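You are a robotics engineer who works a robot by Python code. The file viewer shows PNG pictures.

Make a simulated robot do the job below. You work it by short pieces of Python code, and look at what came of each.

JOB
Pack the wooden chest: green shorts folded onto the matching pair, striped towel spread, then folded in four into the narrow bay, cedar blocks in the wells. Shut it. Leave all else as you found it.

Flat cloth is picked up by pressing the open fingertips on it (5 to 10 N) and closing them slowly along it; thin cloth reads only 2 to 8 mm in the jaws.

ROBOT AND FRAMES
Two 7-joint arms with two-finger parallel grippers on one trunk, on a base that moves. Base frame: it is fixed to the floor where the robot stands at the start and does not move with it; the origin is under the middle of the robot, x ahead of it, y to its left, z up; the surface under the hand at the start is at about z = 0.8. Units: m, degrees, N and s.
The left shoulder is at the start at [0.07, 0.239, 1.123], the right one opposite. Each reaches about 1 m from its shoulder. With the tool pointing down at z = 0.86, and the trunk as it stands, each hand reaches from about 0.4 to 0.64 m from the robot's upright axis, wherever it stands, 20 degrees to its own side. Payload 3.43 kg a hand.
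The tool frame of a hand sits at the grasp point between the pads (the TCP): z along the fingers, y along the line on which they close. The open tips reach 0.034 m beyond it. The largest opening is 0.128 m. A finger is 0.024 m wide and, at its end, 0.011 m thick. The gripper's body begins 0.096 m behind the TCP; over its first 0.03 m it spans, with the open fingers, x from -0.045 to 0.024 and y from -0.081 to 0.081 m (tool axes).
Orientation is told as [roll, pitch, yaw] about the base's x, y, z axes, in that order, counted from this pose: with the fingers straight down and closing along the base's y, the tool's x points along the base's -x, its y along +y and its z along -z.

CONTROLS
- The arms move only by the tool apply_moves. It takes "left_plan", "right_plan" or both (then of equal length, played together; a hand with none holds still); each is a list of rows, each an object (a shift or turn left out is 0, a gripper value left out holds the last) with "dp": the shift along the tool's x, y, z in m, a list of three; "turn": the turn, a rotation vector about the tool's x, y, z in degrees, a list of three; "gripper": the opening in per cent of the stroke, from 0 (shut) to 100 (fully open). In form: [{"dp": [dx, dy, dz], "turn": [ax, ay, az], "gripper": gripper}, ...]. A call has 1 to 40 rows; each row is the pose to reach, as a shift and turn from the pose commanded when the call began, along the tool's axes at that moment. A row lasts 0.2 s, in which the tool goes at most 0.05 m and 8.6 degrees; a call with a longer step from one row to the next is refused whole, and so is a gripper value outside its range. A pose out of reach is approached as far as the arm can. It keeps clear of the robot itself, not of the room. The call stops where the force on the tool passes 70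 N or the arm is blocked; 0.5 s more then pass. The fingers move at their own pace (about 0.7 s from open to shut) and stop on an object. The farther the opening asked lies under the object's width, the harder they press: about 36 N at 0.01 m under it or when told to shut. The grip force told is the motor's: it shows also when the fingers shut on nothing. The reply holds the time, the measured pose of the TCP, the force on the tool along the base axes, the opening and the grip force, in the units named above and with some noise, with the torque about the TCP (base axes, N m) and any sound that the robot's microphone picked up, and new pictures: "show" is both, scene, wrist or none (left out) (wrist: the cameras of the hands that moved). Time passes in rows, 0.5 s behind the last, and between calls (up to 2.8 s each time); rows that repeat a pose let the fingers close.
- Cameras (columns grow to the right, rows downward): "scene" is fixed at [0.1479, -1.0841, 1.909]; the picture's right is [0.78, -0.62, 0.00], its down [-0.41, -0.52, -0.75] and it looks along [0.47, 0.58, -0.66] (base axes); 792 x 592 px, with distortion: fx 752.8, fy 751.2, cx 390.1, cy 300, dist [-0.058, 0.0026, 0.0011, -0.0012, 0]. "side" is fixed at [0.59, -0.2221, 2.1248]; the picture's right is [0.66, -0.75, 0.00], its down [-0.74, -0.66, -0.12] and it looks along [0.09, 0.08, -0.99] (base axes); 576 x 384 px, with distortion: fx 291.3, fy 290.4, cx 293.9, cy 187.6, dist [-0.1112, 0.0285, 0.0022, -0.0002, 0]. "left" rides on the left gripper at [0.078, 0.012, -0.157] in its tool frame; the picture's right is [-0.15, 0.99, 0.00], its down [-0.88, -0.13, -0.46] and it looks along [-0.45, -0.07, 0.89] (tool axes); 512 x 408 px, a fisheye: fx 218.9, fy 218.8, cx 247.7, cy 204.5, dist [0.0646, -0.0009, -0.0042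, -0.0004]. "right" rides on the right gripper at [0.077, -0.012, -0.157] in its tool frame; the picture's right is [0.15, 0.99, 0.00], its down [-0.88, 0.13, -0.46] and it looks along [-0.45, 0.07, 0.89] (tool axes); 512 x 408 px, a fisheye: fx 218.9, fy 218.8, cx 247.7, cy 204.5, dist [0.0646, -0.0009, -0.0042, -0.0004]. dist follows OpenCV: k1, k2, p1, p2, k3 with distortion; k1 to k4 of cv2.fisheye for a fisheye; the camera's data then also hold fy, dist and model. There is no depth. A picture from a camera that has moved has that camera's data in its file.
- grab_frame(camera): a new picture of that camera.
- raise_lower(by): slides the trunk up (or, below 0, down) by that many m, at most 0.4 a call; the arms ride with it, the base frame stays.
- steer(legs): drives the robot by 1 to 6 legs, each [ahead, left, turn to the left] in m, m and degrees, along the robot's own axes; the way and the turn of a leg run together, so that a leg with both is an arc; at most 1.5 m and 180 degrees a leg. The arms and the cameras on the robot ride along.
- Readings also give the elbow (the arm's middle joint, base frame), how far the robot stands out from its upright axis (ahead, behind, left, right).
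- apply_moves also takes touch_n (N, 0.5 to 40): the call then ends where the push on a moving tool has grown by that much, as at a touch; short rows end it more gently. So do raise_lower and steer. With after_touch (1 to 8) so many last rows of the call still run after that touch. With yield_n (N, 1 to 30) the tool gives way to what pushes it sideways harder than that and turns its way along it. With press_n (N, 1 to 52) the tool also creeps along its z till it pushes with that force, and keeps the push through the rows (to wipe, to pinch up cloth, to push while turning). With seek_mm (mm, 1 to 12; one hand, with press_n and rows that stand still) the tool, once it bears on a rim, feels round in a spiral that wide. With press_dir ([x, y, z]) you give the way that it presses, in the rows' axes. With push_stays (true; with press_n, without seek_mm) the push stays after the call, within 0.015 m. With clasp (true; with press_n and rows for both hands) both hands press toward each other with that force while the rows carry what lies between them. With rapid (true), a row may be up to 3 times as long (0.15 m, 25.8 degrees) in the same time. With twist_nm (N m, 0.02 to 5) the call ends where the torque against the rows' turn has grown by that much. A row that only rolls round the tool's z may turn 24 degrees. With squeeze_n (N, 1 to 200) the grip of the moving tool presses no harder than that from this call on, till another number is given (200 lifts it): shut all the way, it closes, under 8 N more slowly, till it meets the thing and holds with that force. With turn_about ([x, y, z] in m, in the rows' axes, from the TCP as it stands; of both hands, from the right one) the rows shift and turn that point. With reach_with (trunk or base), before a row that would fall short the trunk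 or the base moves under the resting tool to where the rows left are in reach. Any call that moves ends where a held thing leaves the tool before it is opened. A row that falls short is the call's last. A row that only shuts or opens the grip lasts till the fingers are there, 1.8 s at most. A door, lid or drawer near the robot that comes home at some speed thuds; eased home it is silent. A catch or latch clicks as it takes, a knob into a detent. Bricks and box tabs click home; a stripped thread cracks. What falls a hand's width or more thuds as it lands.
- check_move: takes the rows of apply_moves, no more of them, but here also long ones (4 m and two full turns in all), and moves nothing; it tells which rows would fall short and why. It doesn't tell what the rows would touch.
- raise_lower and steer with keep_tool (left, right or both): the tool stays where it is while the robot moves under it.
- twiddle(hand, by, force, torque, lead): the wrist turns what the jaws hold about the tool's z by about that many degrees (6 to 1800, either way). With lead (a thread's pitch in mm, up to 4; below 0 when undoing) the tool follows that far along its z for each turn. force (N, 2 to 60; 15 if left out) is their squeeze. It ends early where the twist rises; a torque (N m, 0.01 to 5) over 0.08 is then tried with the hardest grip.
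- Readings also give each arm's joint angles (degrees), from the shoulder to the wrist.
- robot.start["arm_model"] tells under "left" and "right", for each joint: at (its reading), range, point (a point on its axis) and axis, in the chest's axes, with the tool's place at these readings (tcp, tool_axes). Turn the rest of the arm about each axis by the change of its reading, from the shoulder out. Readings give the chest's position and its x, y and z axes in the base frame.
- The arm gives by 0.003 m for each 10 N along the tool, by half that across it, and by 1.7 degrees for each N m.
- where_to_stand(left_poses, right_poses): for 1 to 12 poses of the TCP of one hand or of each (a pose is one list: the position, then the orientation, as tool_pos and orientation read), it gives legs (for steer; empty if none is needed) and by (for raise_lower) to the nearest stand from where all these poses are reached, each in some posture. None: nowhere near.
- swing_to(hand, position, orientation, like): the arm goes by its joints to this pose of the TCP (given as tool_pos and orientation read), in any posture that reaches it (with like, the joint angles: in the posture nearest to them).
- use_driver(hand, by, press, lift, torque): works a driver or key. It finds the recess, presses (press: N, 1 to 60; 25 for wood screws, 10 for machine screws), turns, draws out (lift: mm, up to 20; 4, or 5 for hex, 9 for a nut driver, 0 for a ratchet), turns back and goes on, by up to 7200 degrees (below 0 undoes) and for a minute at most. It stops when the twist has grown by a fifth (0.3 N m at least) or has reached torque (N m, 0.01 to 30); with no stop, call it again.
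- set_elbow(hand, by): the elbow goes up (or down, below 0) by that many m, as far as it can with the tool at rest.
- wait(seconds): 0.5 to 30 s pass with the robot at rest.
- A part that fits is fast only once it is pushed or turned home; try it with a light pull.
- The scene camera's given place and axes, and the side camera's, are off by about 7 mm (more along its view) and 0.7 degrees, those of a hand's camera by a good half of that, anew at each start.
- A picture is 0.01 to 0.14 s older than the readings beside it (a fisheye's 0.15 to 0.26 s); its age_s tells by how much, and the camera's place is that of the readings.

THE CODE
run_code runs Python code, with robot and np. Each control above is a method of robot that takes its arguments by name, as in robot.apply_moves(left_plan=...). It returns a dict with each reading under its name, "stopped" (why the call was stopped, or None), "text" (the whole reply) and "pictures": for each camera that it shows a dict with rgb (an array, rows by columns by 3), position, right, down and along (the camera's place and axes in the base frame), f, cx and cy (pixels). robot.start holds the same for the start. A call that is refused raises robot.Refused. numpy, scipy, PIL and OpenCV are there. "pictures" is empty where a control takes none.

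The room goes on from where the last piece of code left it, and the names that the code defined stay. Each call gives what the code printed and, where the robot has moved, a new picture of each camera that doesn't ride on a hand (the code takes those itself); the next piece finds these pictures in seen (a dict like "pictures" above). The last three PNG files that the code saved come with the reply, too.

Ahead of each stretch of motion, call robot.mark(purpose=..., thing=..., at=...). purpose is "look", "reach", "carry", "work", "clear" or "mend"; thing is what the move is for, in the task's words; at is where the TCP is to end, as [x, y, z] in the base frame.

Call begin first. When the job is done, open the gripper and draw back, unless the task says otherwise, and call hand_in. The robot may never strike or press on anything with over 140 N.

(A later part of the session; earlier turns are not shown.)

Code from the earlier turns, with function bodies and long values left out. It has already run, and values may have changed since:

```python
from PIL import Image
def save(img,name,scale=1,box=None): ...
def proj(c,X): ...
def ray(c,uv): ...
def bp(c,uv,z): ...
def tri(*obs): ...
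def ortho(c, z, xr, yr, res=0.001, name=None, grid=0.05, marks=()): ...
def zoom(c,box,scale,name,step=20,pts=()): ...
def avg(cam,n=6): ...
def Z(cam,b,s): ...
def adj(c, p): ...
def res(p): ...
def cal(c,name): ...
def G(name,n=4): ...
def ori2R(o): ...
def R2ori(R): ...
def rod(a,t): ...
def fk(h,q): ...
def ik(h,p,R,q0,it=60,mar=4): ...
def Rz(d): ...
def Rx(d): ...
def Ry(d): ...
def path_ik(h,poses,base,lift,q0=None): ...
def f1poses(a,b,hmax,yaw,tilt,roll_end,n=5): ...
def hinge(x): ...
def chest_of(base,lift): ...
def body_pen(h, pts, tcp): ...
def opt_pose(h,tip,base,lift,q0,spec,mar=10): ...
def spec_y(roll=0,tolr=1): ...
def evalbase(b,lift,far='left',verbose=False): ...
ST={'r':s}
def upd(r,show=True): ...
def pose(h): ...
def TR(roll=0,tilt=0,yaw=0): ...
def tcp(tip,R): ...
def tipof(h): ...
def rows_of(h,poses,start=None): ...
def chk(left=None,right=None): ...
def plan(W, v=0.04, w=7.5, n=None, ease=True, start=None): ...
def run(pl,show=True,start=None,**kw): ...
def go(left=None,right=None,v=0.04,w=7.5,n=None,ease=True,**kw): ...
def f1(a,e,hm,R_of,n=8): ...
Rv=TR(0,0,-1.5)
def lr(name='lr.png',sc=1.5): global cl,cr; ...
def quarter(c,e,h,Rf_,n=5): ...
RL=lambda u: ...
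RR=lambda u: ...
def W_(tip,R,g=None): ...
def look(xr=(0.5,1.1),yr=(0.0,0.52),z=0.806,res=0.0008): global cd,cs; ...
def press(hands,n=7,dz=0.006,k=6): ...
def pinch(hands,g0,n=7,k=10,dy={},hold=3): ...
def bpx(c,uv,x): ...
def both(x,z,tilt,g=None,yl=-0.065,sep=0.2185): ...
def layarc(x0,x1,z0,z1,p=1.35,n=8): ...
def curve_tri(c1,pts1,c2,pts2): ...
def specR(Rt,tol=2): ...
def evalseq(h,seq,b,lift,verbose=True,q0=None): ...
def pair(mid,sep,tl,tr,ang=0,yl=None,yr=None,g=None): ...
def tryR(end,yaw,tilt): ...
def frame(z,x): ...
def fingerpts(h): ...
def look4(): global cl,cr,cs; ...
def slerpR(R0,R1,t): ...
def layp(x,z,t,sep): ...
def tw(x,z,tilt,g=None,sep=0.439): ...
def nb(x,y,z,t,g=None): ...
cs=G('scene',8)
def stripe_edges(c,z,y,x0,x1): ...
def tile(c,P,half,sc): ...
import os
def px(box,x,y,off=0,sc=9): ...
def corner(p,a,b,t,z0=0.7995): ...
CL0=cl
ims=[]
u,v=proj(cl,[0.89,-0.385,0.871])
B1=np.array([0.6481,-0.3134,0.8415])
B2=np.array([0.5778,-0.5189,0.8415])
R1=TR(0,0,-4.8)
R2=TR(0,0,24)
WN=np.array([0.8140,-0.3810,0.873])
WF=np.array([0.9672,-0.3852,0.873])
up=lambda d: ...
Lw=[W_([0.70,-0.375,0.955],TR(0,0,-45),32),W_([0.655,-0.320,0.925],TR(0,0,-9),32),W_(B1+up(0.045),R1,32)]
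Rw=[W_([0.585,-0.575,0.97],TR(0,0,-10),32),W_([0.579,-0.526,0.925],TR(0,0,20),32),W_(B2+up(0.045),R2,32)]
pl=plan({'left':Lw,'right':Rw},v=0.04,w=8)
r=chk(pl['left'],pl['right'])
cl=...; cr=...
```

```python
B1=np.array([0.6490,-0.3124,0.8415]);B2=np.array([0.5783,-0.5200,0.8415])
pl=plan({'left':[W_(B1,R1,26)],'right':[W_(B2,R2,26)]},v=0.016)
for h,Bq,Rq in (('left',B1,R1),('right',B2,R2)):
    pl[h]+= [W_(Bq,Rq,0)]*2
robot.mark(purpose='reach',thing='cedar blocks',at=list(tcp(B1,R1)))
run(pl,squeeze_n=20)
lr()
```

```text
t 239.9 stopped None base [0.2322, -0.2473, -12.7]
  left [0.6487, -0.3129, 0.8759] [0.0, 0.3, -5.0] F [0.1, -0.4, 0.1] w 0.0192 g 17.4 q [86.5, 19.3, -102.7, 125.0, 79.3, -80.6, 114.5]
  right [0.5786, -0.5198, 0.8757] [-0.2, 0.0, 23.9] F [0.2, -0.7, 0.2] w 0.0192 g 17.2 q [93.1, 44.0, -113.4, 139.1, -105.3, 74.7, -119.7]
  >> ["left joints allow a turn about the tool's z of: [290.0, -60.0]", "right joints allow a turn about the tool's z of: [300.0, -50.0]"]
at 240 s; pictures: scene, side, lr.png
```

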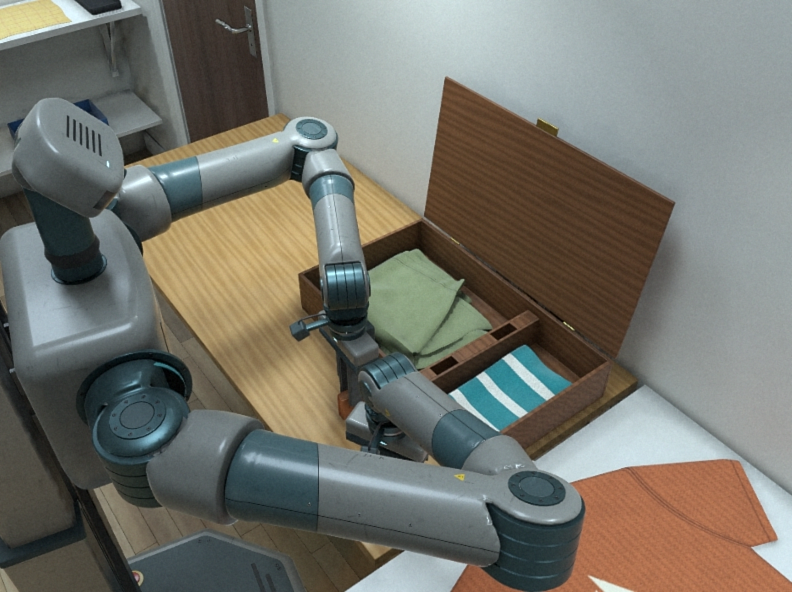

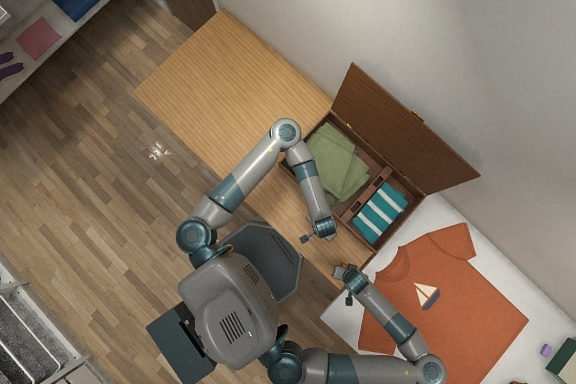

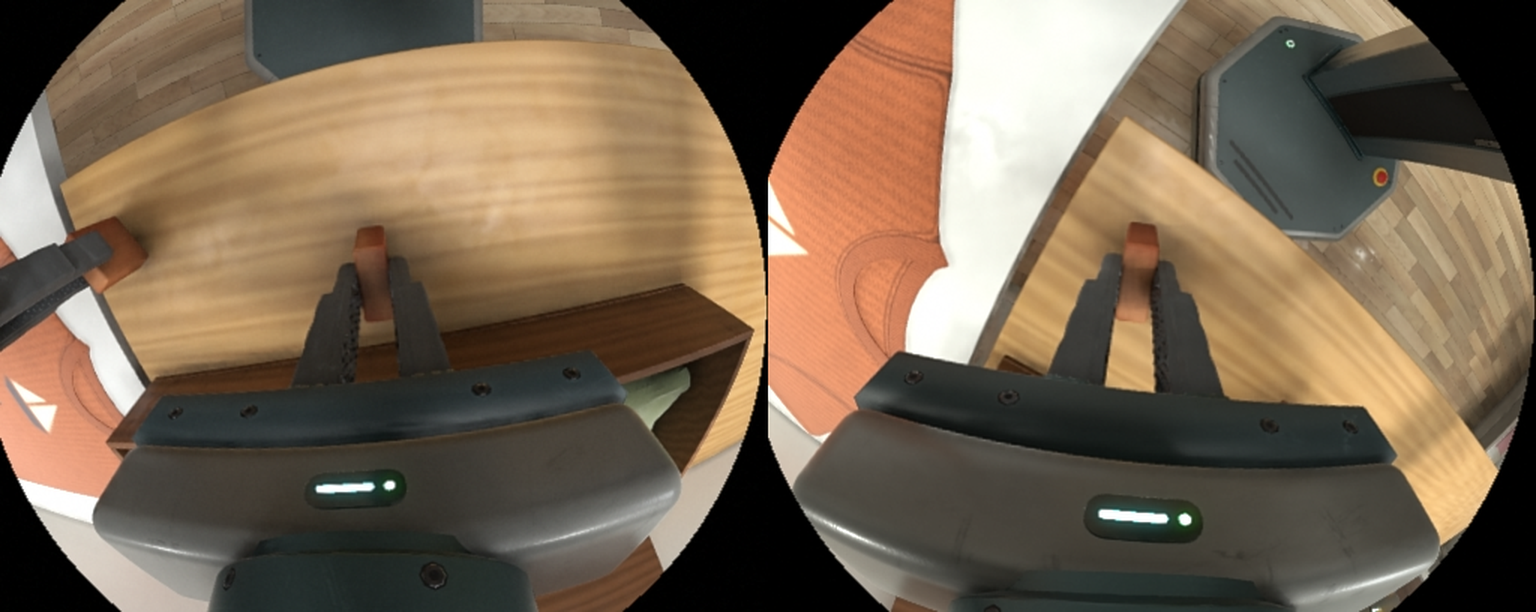

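```python
Lw=[W_(B1+up(0.06),R1),W_([0.668,-0.318,0.962],R1),W_([0.80,-0.36,0.975],Rv),W_([0.935,-0.383,0.955],Rv),W_([WF[0],WF[1],0.927],Rv)]
Rw=[W_(B2+up(0.05),R2),W_([0.581,-0.524,0.925],TR(0,0,21)),W_([0.60,-0.53,0.955],TR(0,0,12)),W_([0.625,-0.52,0.968],TR(0,0,3)),W_([0.635,-0.515,0.97],Rv)]
pl=plan({'left':Lw,'right':Rw},v=0.036,w=8)
for a in pl['left']: print(np.round(a[0]+0.034*a[1][:,2],3))
r=chk(pl['left'],pl['right'])
if 'every row' in r['text']:
    robot.mark(purpose='carry',thing='cedar blocks',at=list(Lw[-1][0]))
    run(pl)
    cl=G('left',8);cr=G('right',6)
    def wellpts(Wl): return [corner([Wl[0],Wl[1],-1.5,0.053,0.0235,0.0715],a,b,1) for a in(-1,1) for b in (-1,1)]
    def heldpts(h):
        p,R=pose(h);t=p+0.034*R[:,2]
        return [t+R@np.array([a*0.0242,b*0.0093,zz]) for a in(-1,1) for b in (-1,1) for zz in (-0.013,0.042)]
    zoom(cl,(195,110,305,230),8,'a.png',20,wellpts(WF)+heldpts('left'))
    ortho(cl,0.871,(0.77,1.01),(-0.42,-0.35),0.00025,'t.png',grid=0.02)
```

```text
[ 0.649 -0.313  0.858]
[ 0.649 -0.312  0.887]
[ 0.652 -0.313  0.924]
[ 0.665 -0.317  0.959]
[ 0.685 -0.324  0.967]
[ 0.718 -0.335  0.971]
[ 0.757 -0.348  0.974]
[ 0.795 -0.359  0.975]
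[ 0.83  -0.366  0.974]
[ 0.866 -0.373  0.97 ]
[ 0.902 -0.379  0.964]
[ 0.934 -0.383  0.955]
[ 0.956 -0.385  0.94 ]
[ 0.967 -0.385  0.927]
every row is in reach
t 243.3 stopped None base [0.2322, -0.2473, -12.7]
  left [0.9674, -0.3846, 0.9615] [0.0, 0.0, -1.4] F [-0.4, 0.1, -0.6] w 0.0192 g 17.3 q [91.4, 6.9, -94.4, 56.5, 93.2, -87.1, 60.7]
  right [0.6352, -0.5143, 1.0042] [0.1, -0.1, -1.5] F [-0.1, -0.3, -0.4] w 0.0192 g 17.4 q [107.8, 42.2, -105.4, 131.5, -82.6, 78.9, -104.2]
  >> ["left joints allow a turn about the tool's z of: [230.0, -110.0]", "right joints allow a turn about the tool's z of: [280.0, -60.0]"]
at 243 s; pictures: scene, side, a.png, t.png
```

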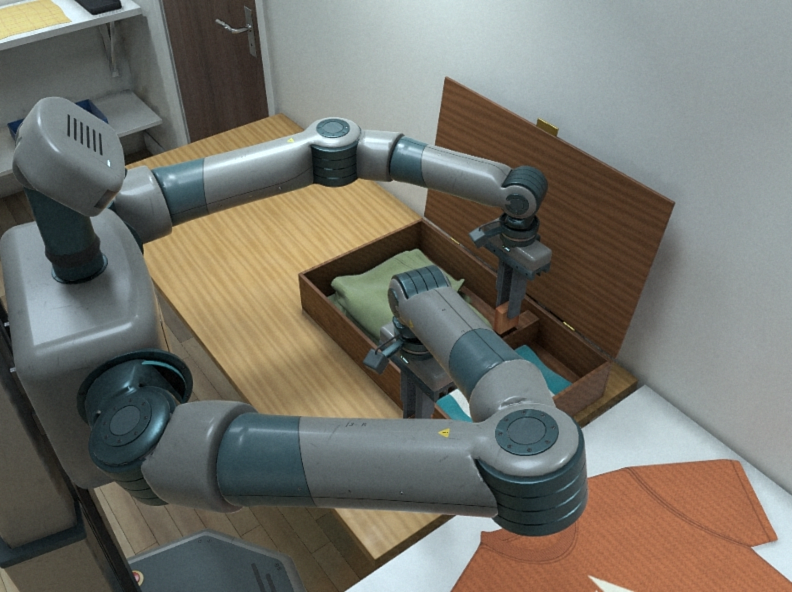

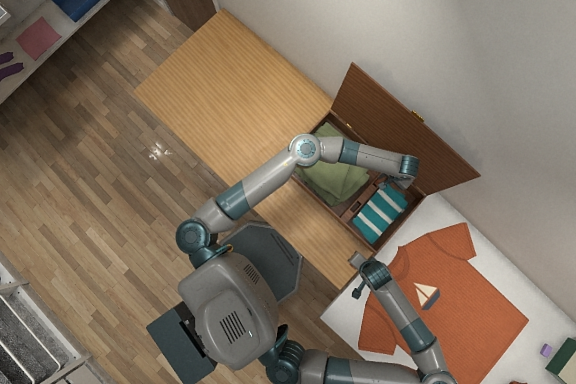

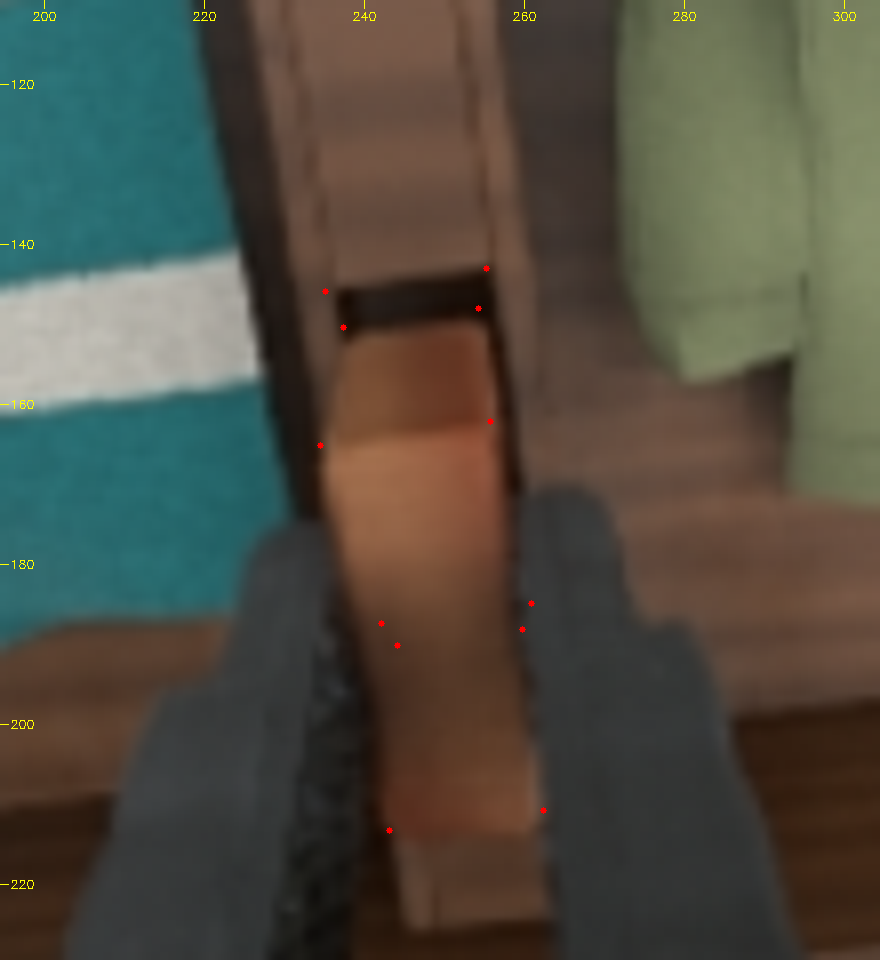

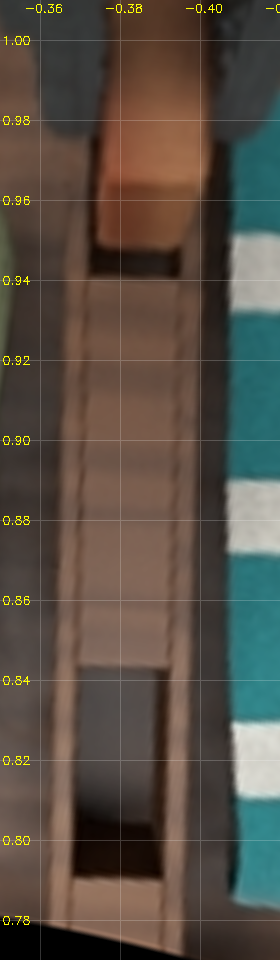

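```python
T=np.array([0.9667,-0.3841,0.0])
pl=plan({'left':[W_(T+up(0.918),Rv),W_(T+up(0.8725),Rv)]},v=0.006)
robot.mark(purpose='carry',thing='cedar block',at=list(tcp(T+up(0.8725),Rv)))
run(pl,touch_n=5)
print(tipof('left'))
cl=G('left',6);zoom(cl,(195,110,305,230),7,'a.png',20)
cs=G('scene',4);u,v=proj(cs,[0.967,-0.385,0.88]);zoom(cs,(int(u-40),int(v-40),int(u+40),int(v+40)),9,'zs.png')
```

```text
t 244.8 stopped stopped in row 5 (left hand): the force on the tool changed by as much as was asked; the commanded pose now lies on the row's line, as far along as the tool got base [0.2321, -0.2473, -12.7]
  left [0.9674, -0.3847, 0.951] [0.1, 0.0, -1.3] F [0.6, -0.1, 0.6] w 0.0192 g 17.8 q [90.4, 6.9, -94.1, 56.5, 92.4, -86.6, 60.8]
  right [0.6359, -0.5147, 1.0036] [0.1, 0.0, -1.5] F [-0.3, -0.3, -0.7] w 0.0192 g 17.7 q [107.7, 42.2, -105.5, 131.4, -82.6, 78.9, -104.3]
  >> ["left joints allow a turn about the tool's z of: [230.0, -110.0]", "stopped in row 5 (left hand): the force on the tool changed by as much as was asked; the commanded pose now lies on the row's line, as far along as the tool got"]
[ 0.9674 -0.3846  0.917 ]
at 245 s; pictures: scene, side, a.png, zs.png
```

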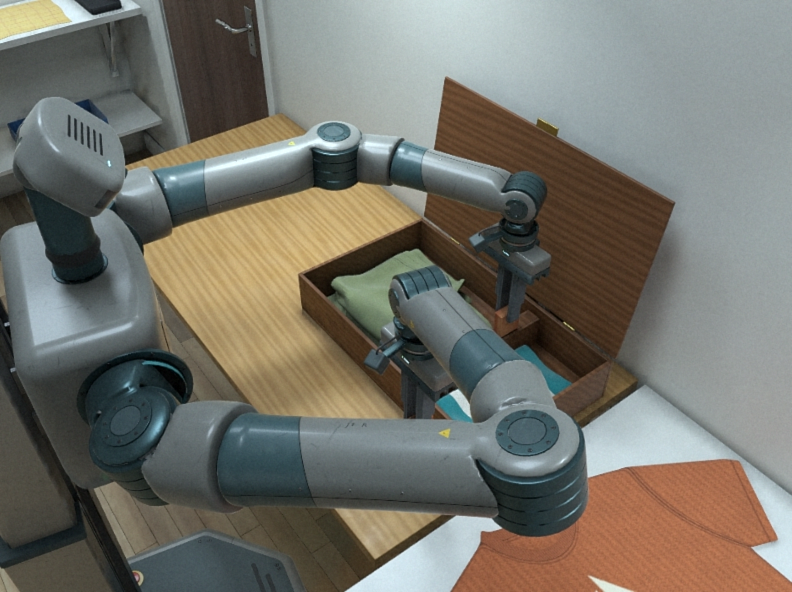

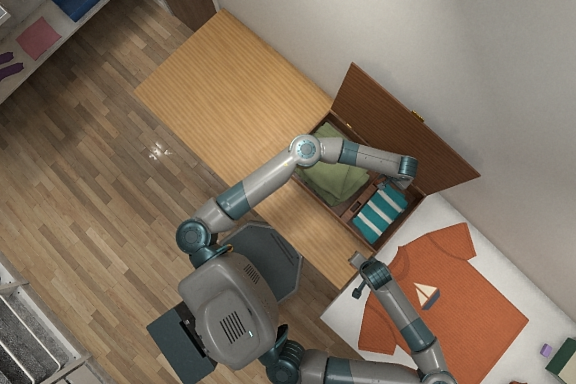

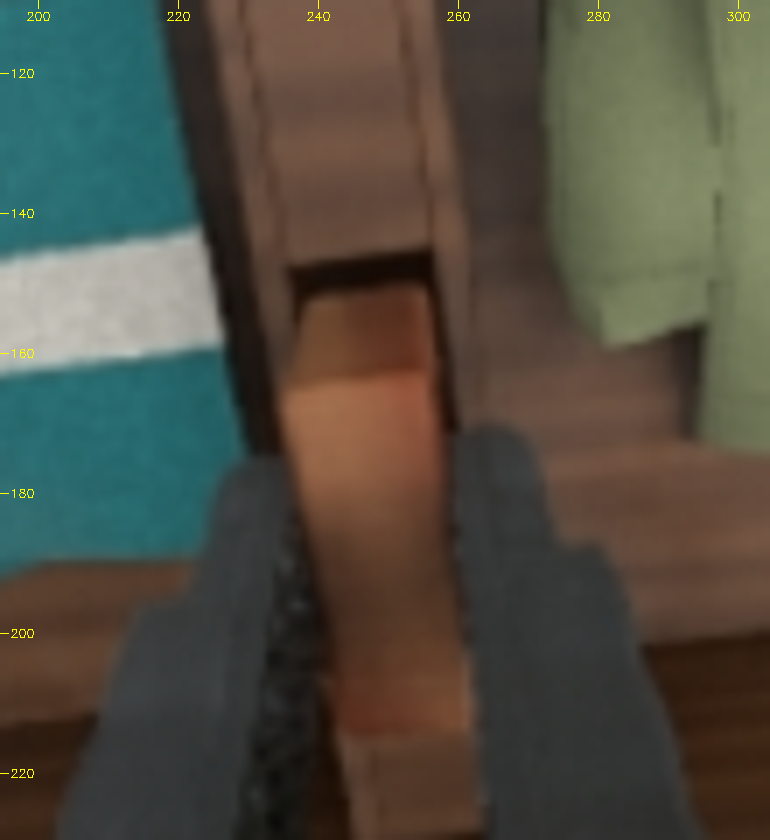

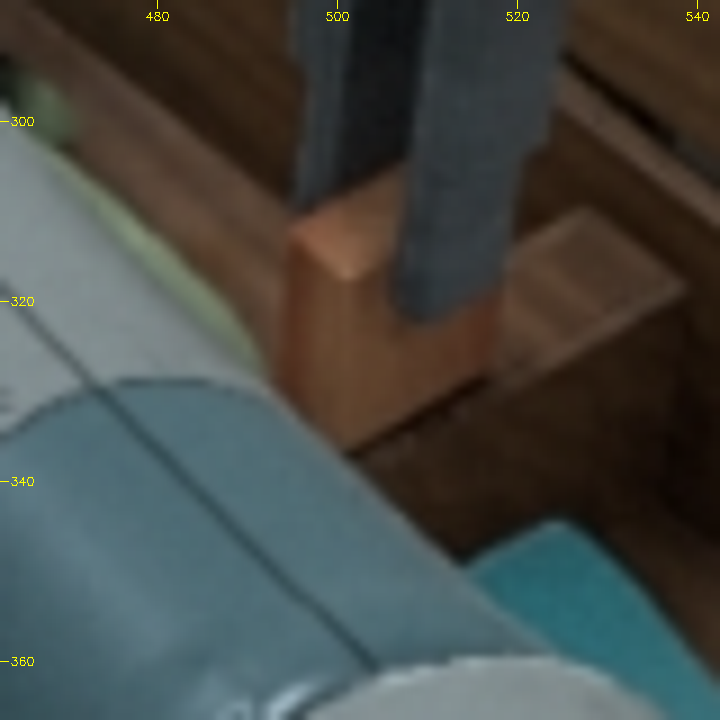

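```python
t0=tipof('left');T=np.array([t0[0]-0.0027,t0[1]+0.0002,0.0])
pl={'left':[W_(T+up(t0[2]+0.0008),Rv)]}
pl['left']+=plan({'left':[W_(T+up(0.8765),Rv)]},v=0.006,start={'left':pl['left'][0][:2]})['left']
robot.mark(purpose='carry',thing='cedar block',at=list(tcp(T+up(0.8765),Rv)))
run(pl,touch_n=5)
print(tipof('left'))
cl=G('left',6);zoom(cl,(195,110,305,230),7,'a.png',20)
cs=G('scene',4);u,v=proj(cs,[0.967,-0.385,0.88]);zoom(cs,(int(u-40),int(v-40),int(u+40),int(v+40)),9,'zs.png')
```

```text
t 246.2 stopped stopped in row 4 (left hand): the force on the tool changed by as much as was asked; the commanded pose now lies on the row's line, as far along as the tool got base [0.2321, -0.2473, -12.7]
  left [0.9647, -0.3842, 0.9499] [-0.1, -0.5, -1.7] F [0.3, -0.1, 0.1] w 0.0192 g 17.3 q [90.2, 7.6, -93.9, 58.3, 91.7, -86.3, 61.5]
  right [0.6359, -0.5147, 1.0036] [0.1, -0.1, -1.5] F [0.0, -0.5, -1.0] w 0.0192 g 17.5 q [107.8, 42.2, -105.5, 131.4, -82.6, 78.9, -104.3]
  >> ["left joints allow a turn about the tool's z of: [230.0, -110.0]", "stopped in row 4 (left hand): the force on the tool changed by as much as was asked; the commanded pose now lies on the row's line, as far along as the tool got"]
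[ 0.965  -0.3843  0.9159]
at 246 s; pictures: scene, side, a.png, zs.png
```

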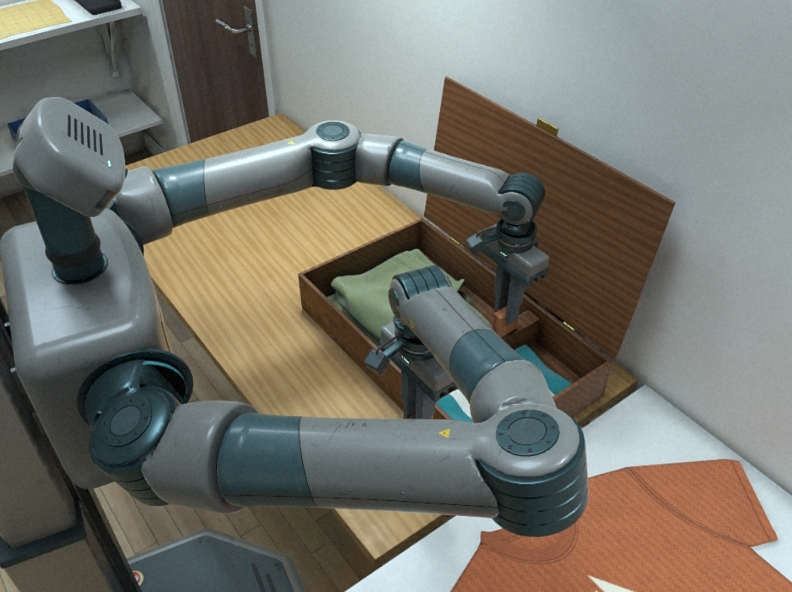

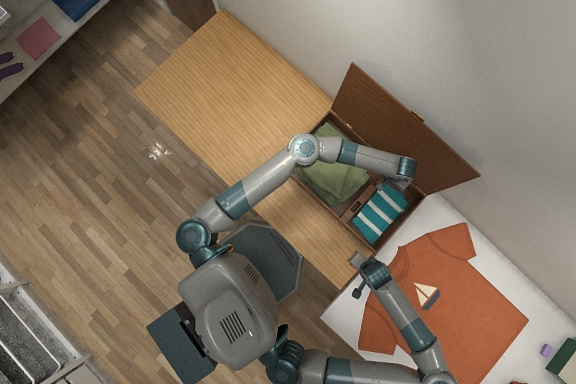

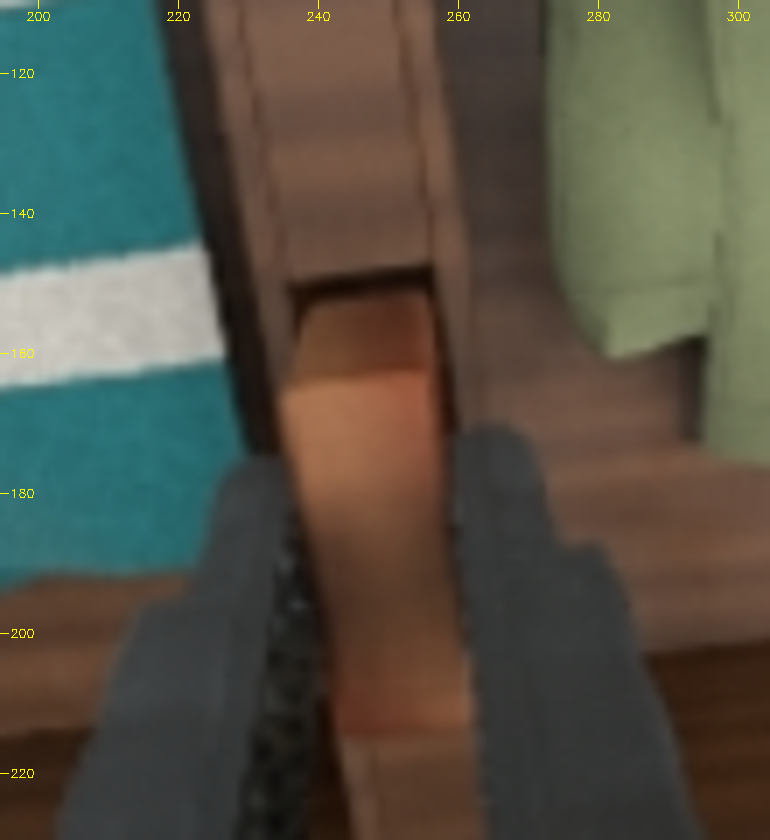

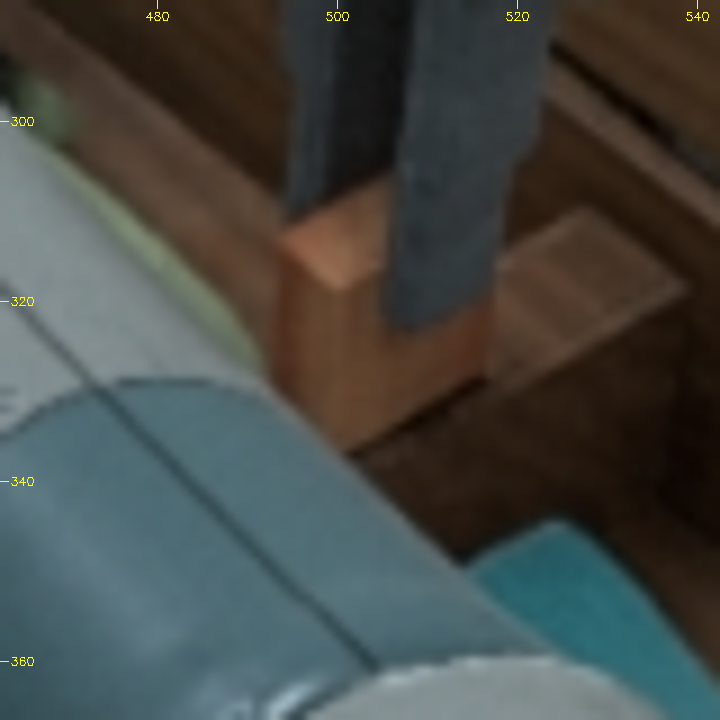

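```python
cl=G('left',16);cs=G('scene',16)
def enh(c,g=0.6):
    d=dict(c);d['rgb']=(255*(np.asarray(c['rgb'],float)/255)**g).astype(np.uint8);return d
zoom(enh(cl),(222,138,278,224),12,'a.png',10,[p+np.array([0,0,0.003]) for p in wellpts(WF)]+heldpts('left'))
u,v=proj(cs,[0.967,-0.385,0.88]);zoom(enh(cs),(485,300,530,345),20,'zs.png',10,heldpts('left'))
ortho(enh(cl),0.874,(0.92,1.06),(-0.42,-0.35),0.00015,'t.png',grid=0.01)
```

```text
at 246 s; pictures: a.png, zs.png, t.png
```

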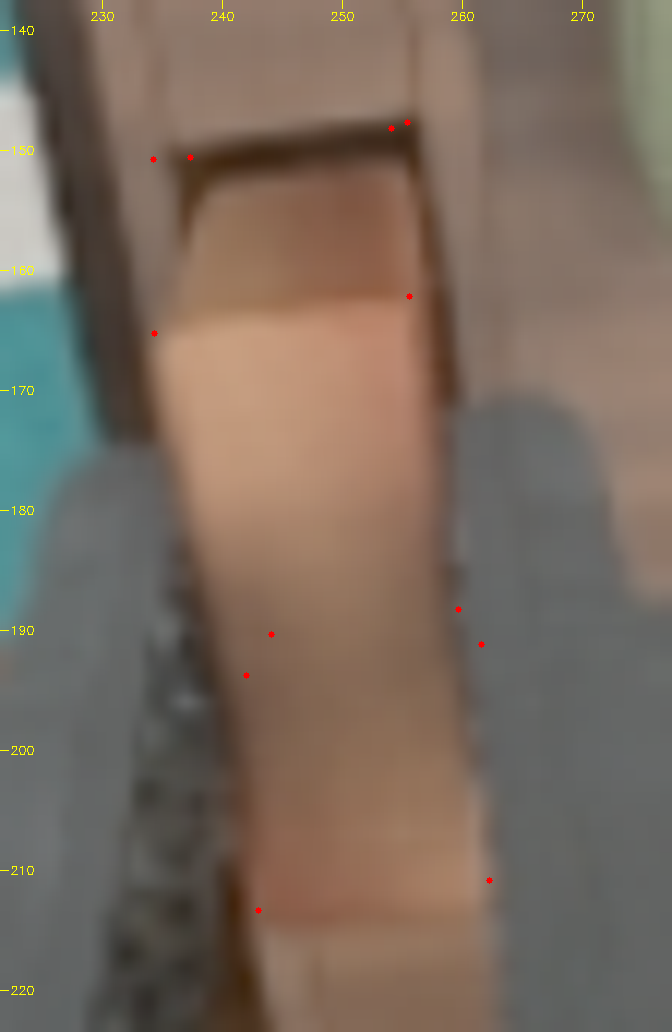

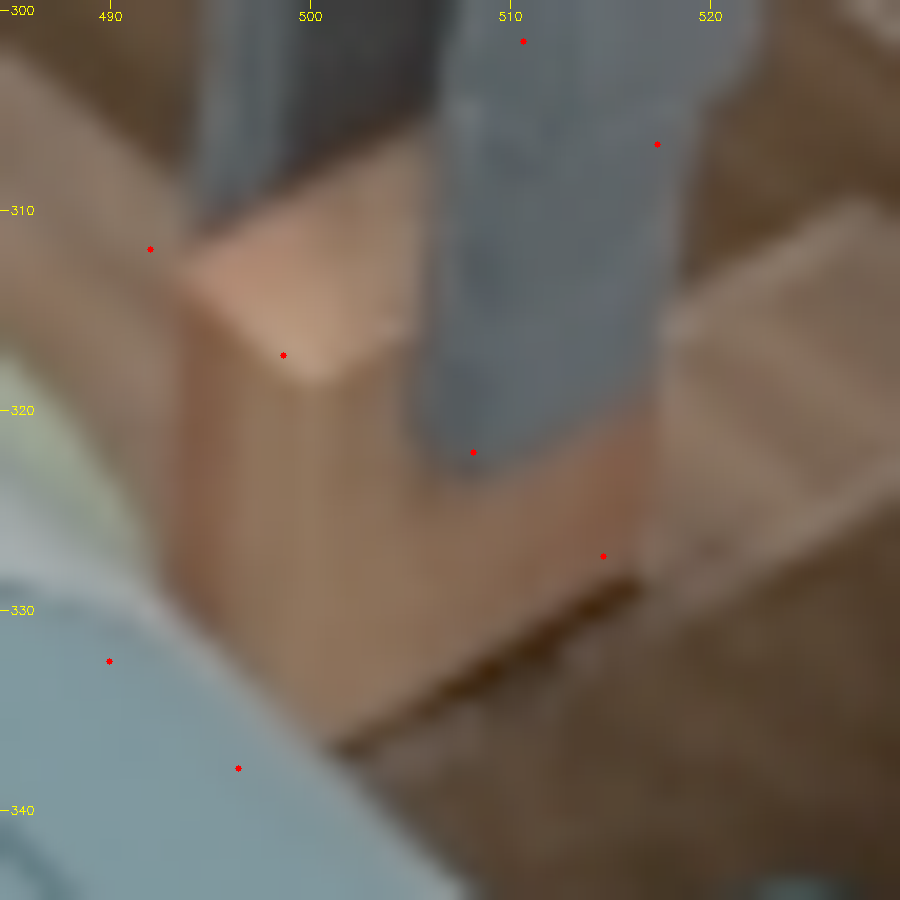

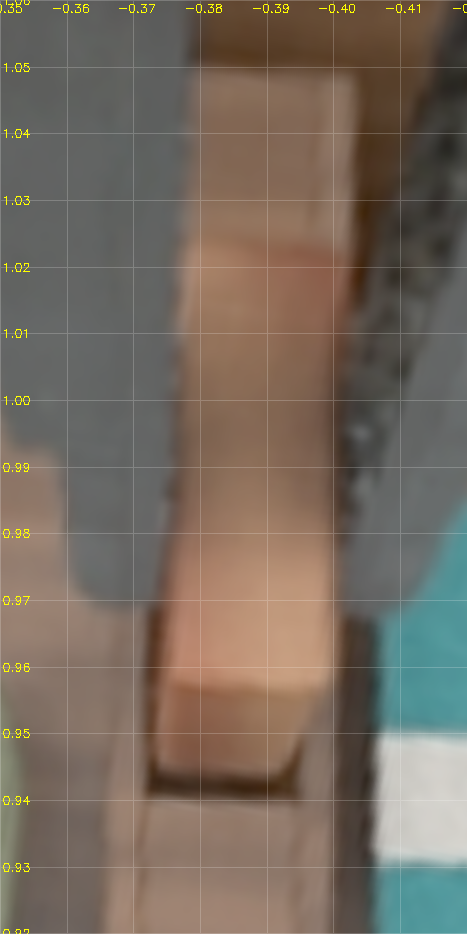

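```python
p,R=pose('left');foot=tipof('left')+0.042*R[:,2]
Rn=TR(0,-1.5,-1.5)
f1=foot+np.array([-0.0021,0.0003,0])
def Wf(f,z,R,g=None): return W_(np.array([f[0],f[1],z])-0.042*R[:,2],R,g)
rows=[Wf(foot+np.array([-0.0005,0,0]),foot[2]+0.0025,R),Wf(f1,foot[2]+0.003,Rn),Wf(f1,foot[2]+0.001,Rn)]
rows+=plan({'left':[Wf(f1,0.834,Rn)]},v=0.005,start={'left':rows[-1][:2]})['left']
robot.mark(purpose='mend',thing='cedar block',at=list(rows[-1][0]))
run({'left':rows},touch_n=5)
print(tipof('left'))
cl=G('left',8);zoom(enh(cl),(195,110,305,230),7,'a.png',20)
cs=G('scene',8);zoom(enh(cs),(470,290,550,360),10,'zs.png',10)
```

```text
t 249.3 stopped None base [0.2322, -0.2473, -12.7]
  left [0.9647, -0.384, 0.9114] [-0.2, 1.7, -1.7] F [1.4, 0.5, 2.4] w 0.0192 g 16.8 q [86.7, 6.3, -93.5, 54.3, 91.0, -85.4, 58.8]
  right [0.6353, -0.5145, 1.0042] [0.1, -0.1, -1.5] F [0.0, -0.6, -0.8] w 0.0192 g 17.3 q [107.8, 42.2, -105.5, 131.5, -82.6, 78.9, -104.2]
  >> ["left joints allow a turn about the tool's z of: [230.0, -110.0]"]
[ 0.9637 -0.3841  0.8774]
at 249 s; pictures: scene, side, a.png, zs.png
```

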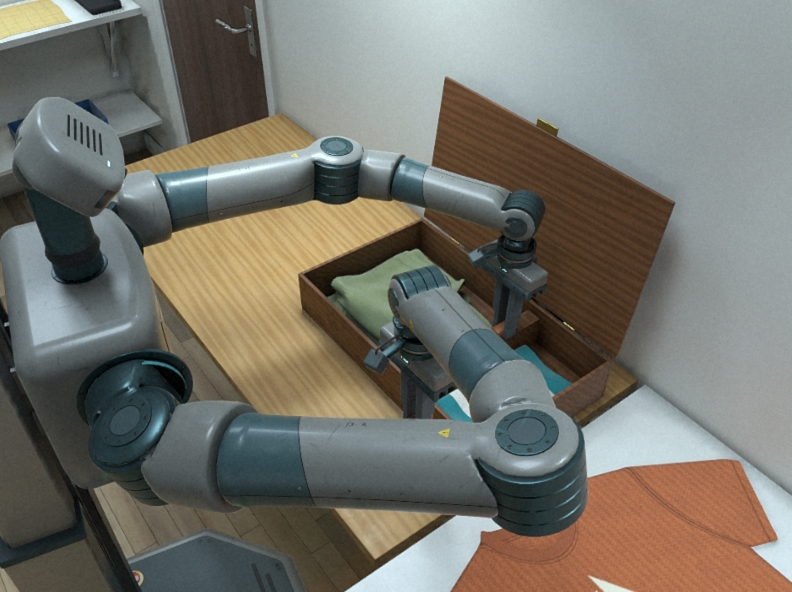

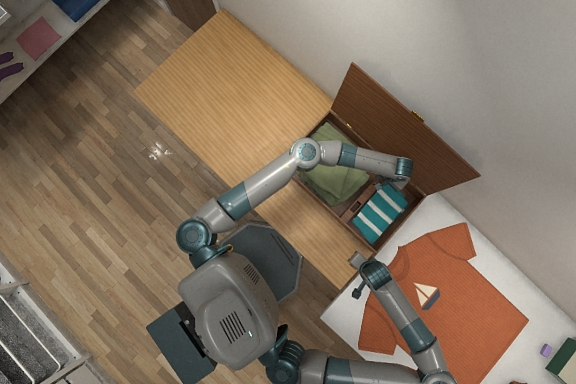

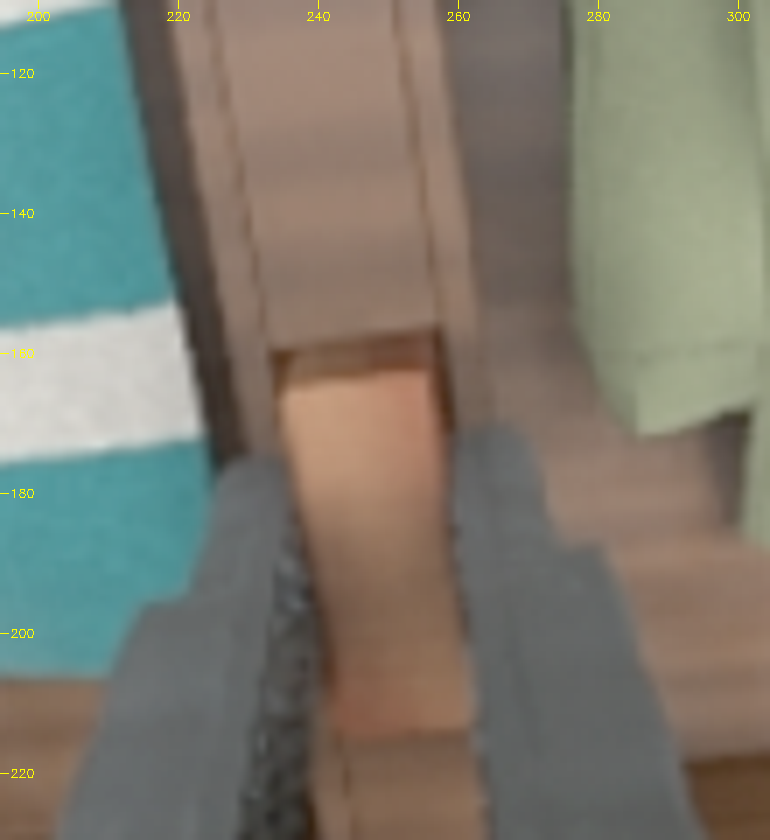

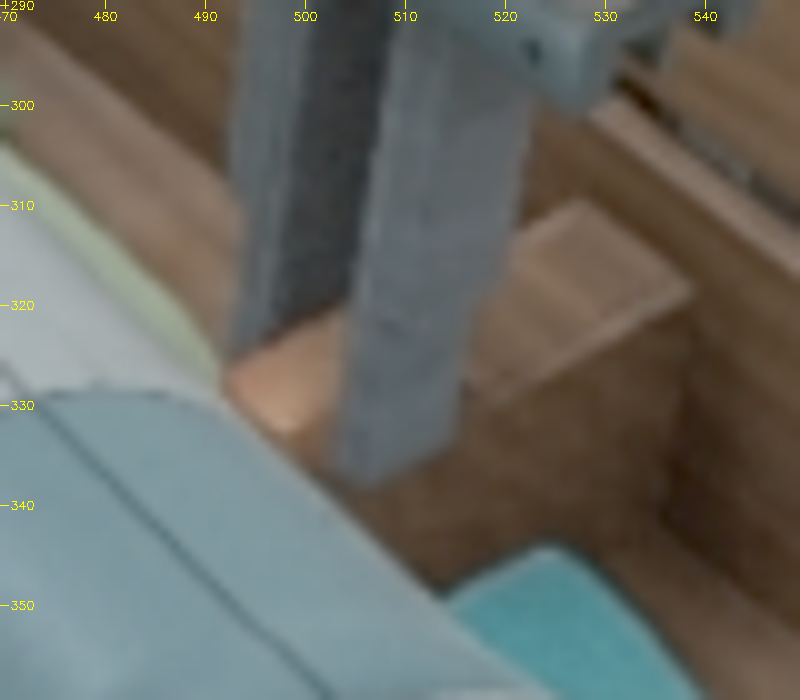

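```python
print(ST['r']['text'])
cs=G('scene',12);cd=G('side',12)
u,v=proj(cs,[1.118,-0.30,1.235]);bs=(int(u-25),int(v-22),int(u+25),int(v+22));zoom(enh(cs,0.8),bs,16,'a.png',10)
u,v=proj(cd,[1.118,-0.30,1.235]);bd=(int(u-25),int(v-22),int(u+25),int(v+22));zoom(enh(cd,0.8),bd,16,'b.png',10)
Image.fromarray(np.hstack([np.array(Image.open('a.png')),np.array(Image.open('b.png'))])).save('o.png');os.remove('a.png');os.remove('b.png')
print(bs,bd)
zoom(enh(cs,0.7),(560,180,700,420),5,'zs.png',20)
```

```text
time_s: 249.3
left_tool_pos: [0.9647, -0.384, 0.9114]
left_orientation: [-0.2, 1.7, -1.7]
left_contact_force: [1.4, 0.5, 2.4]
left_wrist_torque: [-0.01, 0.11, 0.0]
left_width: 0.0192
left_grip_force: 16.8
left_joint angles: [86.7, 6.3, -93.5, 54.3, 91.0, -85.4, 58.8]
left_elbow: [0.774, -0.105, 1.181]
right_tool_pos: [0.6353, -0.5145, 1.0042]
right_orientation: [0.1, -0.1, -1.5]
right_contact_force: [0.0, -0.6, -0.8]
right_wrist_torque: [0.1, 0.01, 0.01]
right_width: 0.0192
right_grip_force: 17.3
right_joint angles: [107.8, 42.2, -105.5, 131.5, -82.6, 78.9, -104.2]
right_elbow: [0.508, -0.822, 1.303]
left joints allow a turn about the tool's z of: [230.0, -110.0]
trunk travel left (down, up): [-0.688, 0.252]
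robot x, y, heading: [0.2322, -0.2473, -12.7]
stands out: [0.81, 0.3, 0.33, 0.58]
chest position: [0.2373, -0.247, 1.2075]
chest axes: [[0.9761, -0.2174, -0.0046], [0.2174, 0.9761, 0.001], [0.0043, -0.0019, 1.0]]
(522, 102, 572, 146) (392, 92, 442, 136)
at 249 s; pictures: o.png, zs.png
```

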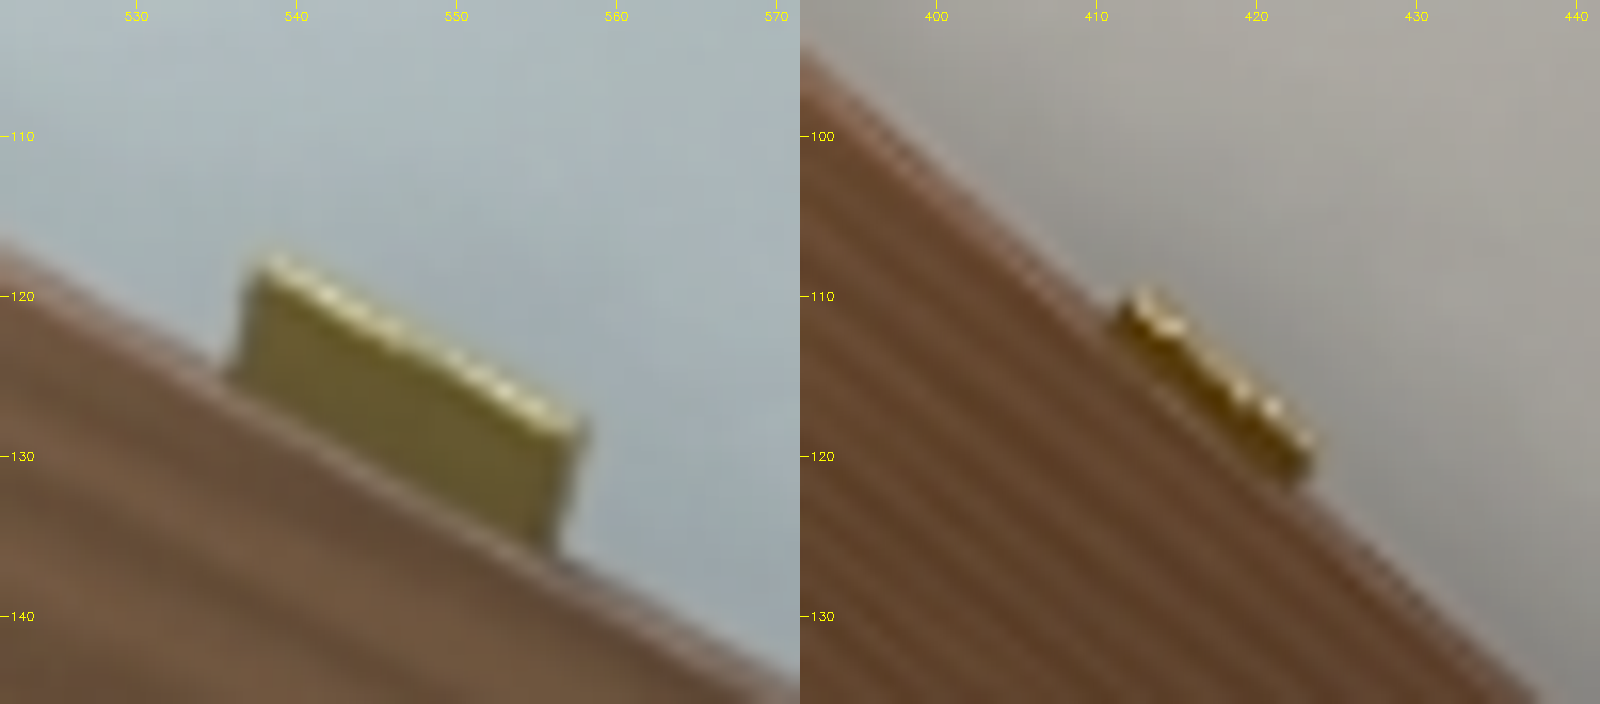

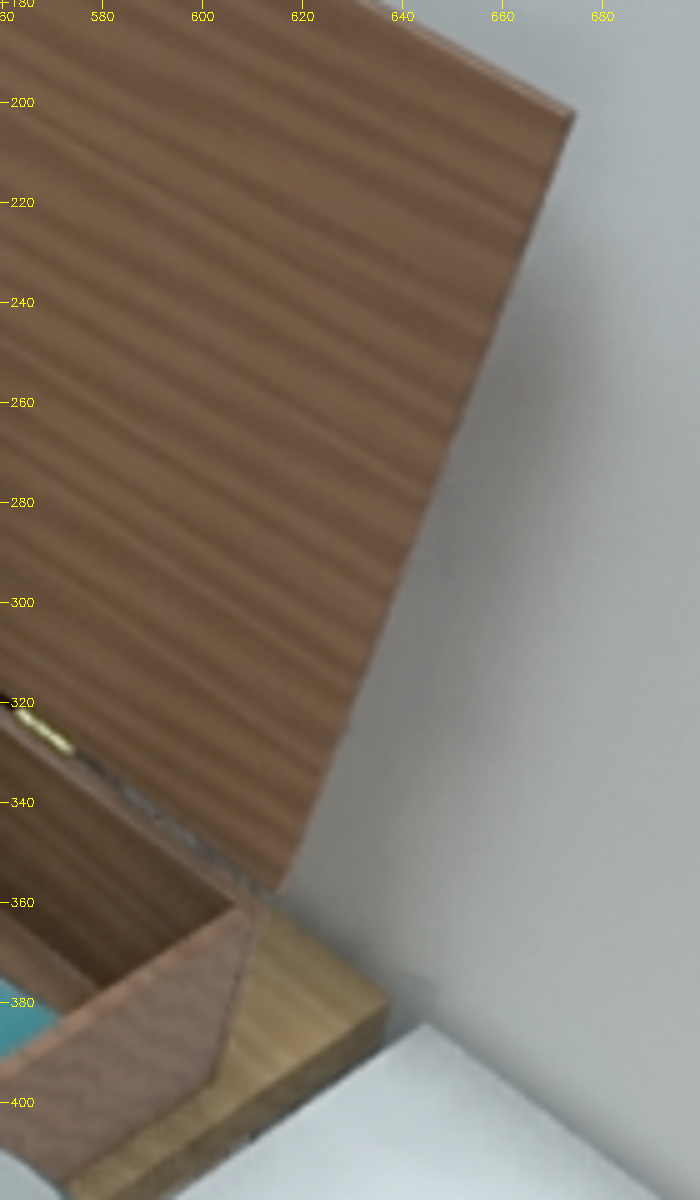

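```python
S=lambda x,y:(cs,px(bs,x,y,0,16));D=lambda x,y:(cd,px(bd,x,y,800,16))
for nm,a,b in (('top+y',(255,272),(1125,300)),('top-y',(572,435),(1312,452)),('base+y',(228,375),(1108,325)),('base-y',(552,552),(1298,488))):
    print(nm,tri(S(*a),D(*b)))
print('hinge r', [np.round(bp(cs,px((560,180),x,y,0,5),z),4) for x,y in ((15,710),(74,751)) for z in (0.895,0.90)])
for z in (0.893,0.897):
  print('inner corner',bp(cs,px((560,180),236,906,0,5),z),'outer',bp(cs,px((560,180),266,903,0,5),z),'lid foot',bp(cs,px((560,180),278,892,0,5),z+0.004))
u,v=proj(cd,[1.058,-0.47,0.897]);bh=(int(u-30),int(v-25),int(u+45),int(v+35));zoom(enh(cd,0.7),bh,12,'b.png',10,[[1.053,-0.47,0.897],[1.049,-0.58,0.893]]);print(bh)
u,v=proj(CL0,[1.058,-0.47,0.897]);bl=(int(u-50),int(v-70),int(u+40),int(v+80));zoom(enh(CL0,0.7),bl,7,'a.png',10,[[1.053,-0.47,0.897],[1.049,-0.58,0.893]]);print(bl)
```

```text
top+y (array([ 1.1146, -0.2767,  1.2371]), [array([-0.5,  0.2]), array([ 0.3, -0.1])])
top-y (array([ 1.1148, -0.3252,  1.2375]), [array([-0.3,  0.1]), array([ 0.2, -0.1])])
base+y (array([ 1.1133, -0.2773,  1.2254]), [array([ 0.2, -0.1]), array([-0.1,  0. ])])
base-y (array([ 1.1122, -0.3283,  1.2258]), [array([ 0.4, -0.2]), array([-0.3,  0.1])])
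hinge r [array([ 1.0563, -0.4551,  0.895 ]), array([ 1.0518, -0.4582,  0.9   ]), array([ 1.0568, -0.4849,  0.895 ]), array([ 1.0523, -0.4879,  0.9   ])]
inner corner [ 1.043  -0.5766  0.893 ] outer [ 1.0529 -0.5826  0.893 ] lid foot [ 1.0572 -0.5837  0.897 ]
inner corner [ 1.0395 -0.5786  0.897 ] outer [ 1.0493 -0.5846  0.897 ] lid foot [ 1.0536 -0.5857  0.901 ]
(377, 152, 452, 212)
(397, 75, 487, 225)
at 249 s; pictures: b.png, a.png
```

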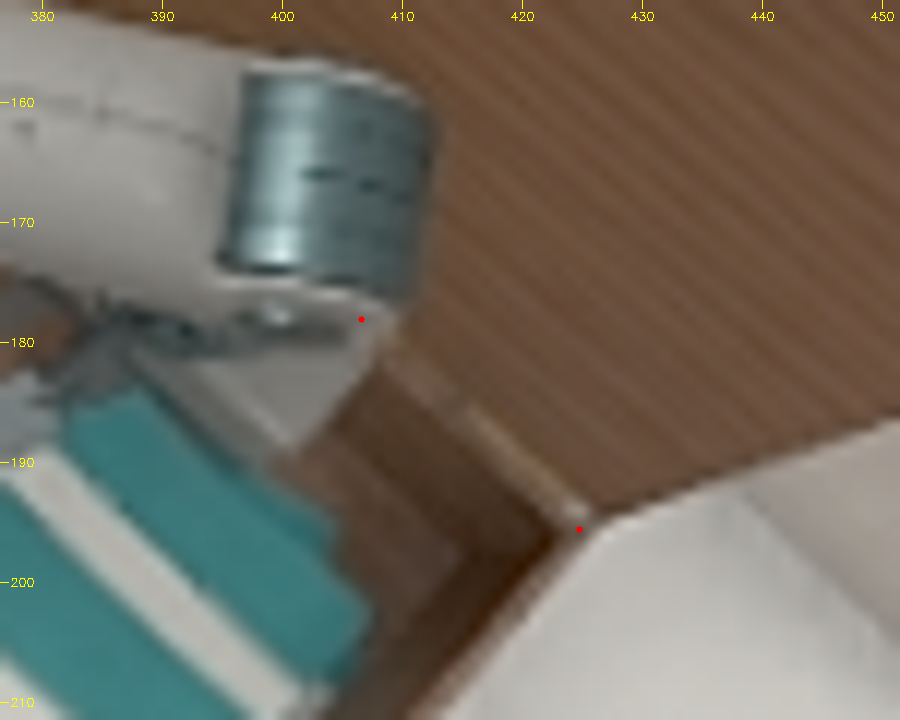

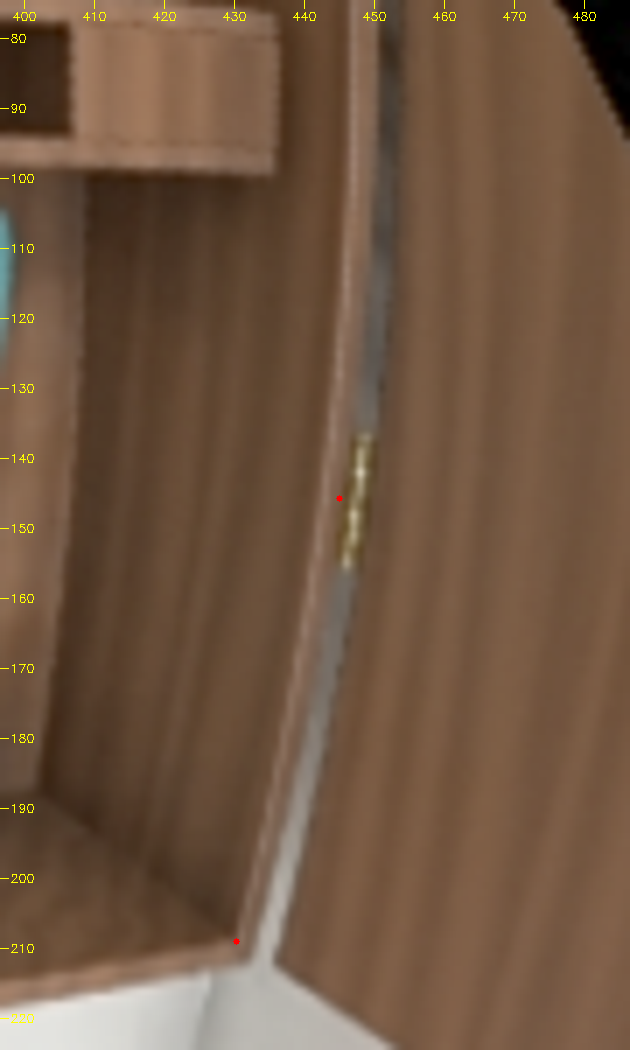

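```python
for a,b in (((15,710),(367,432)),((74,751),(346,571))):
    print(tri((cs,px((560,180),*a,0,5)),(CL0,px(bl,*b,0,7))))
print('outer corner',tri((cs,px((560,180),266,903,0,5)),(CL0,px(bl,250,962,0,7))))
print('lid foot',tri((cs,px((560,180),278,892,0,5)),(CL0,px(bl,274,964,0,7))))
print('table corner',bp(cs,px((560,180),392,1000,0,5),0.7995),'white',bp(cs,px((560,180),425,1022,0,5),0.79))
```

```text
(array([ 1.0564, -0.4556,  0.8974]), [array([ 0.4, -0.8]), array([-1.1,  0. ])])
(array([ 1.0555, -0.4861,  0.898 ]), [array([ 0.3, -0.5]), array([-0.7, -0. ])])
outer corner (array([ 1.0507, -0.584 ,  0.8966]), [array([ 0.2, -0.4]), array([-0.4, -0.1])])
lid foot (array([ 1.0566, -0.5843,  0.899 ]), [array([ 0.3, -0.4]), array([-0.5, -0.1])])
table corner [ 1.1343 -0.6015  0.7995] white [ 1.1436 -0.6129  0.79  ]
at 249 s; pictures: none, as the robot has not moved
```

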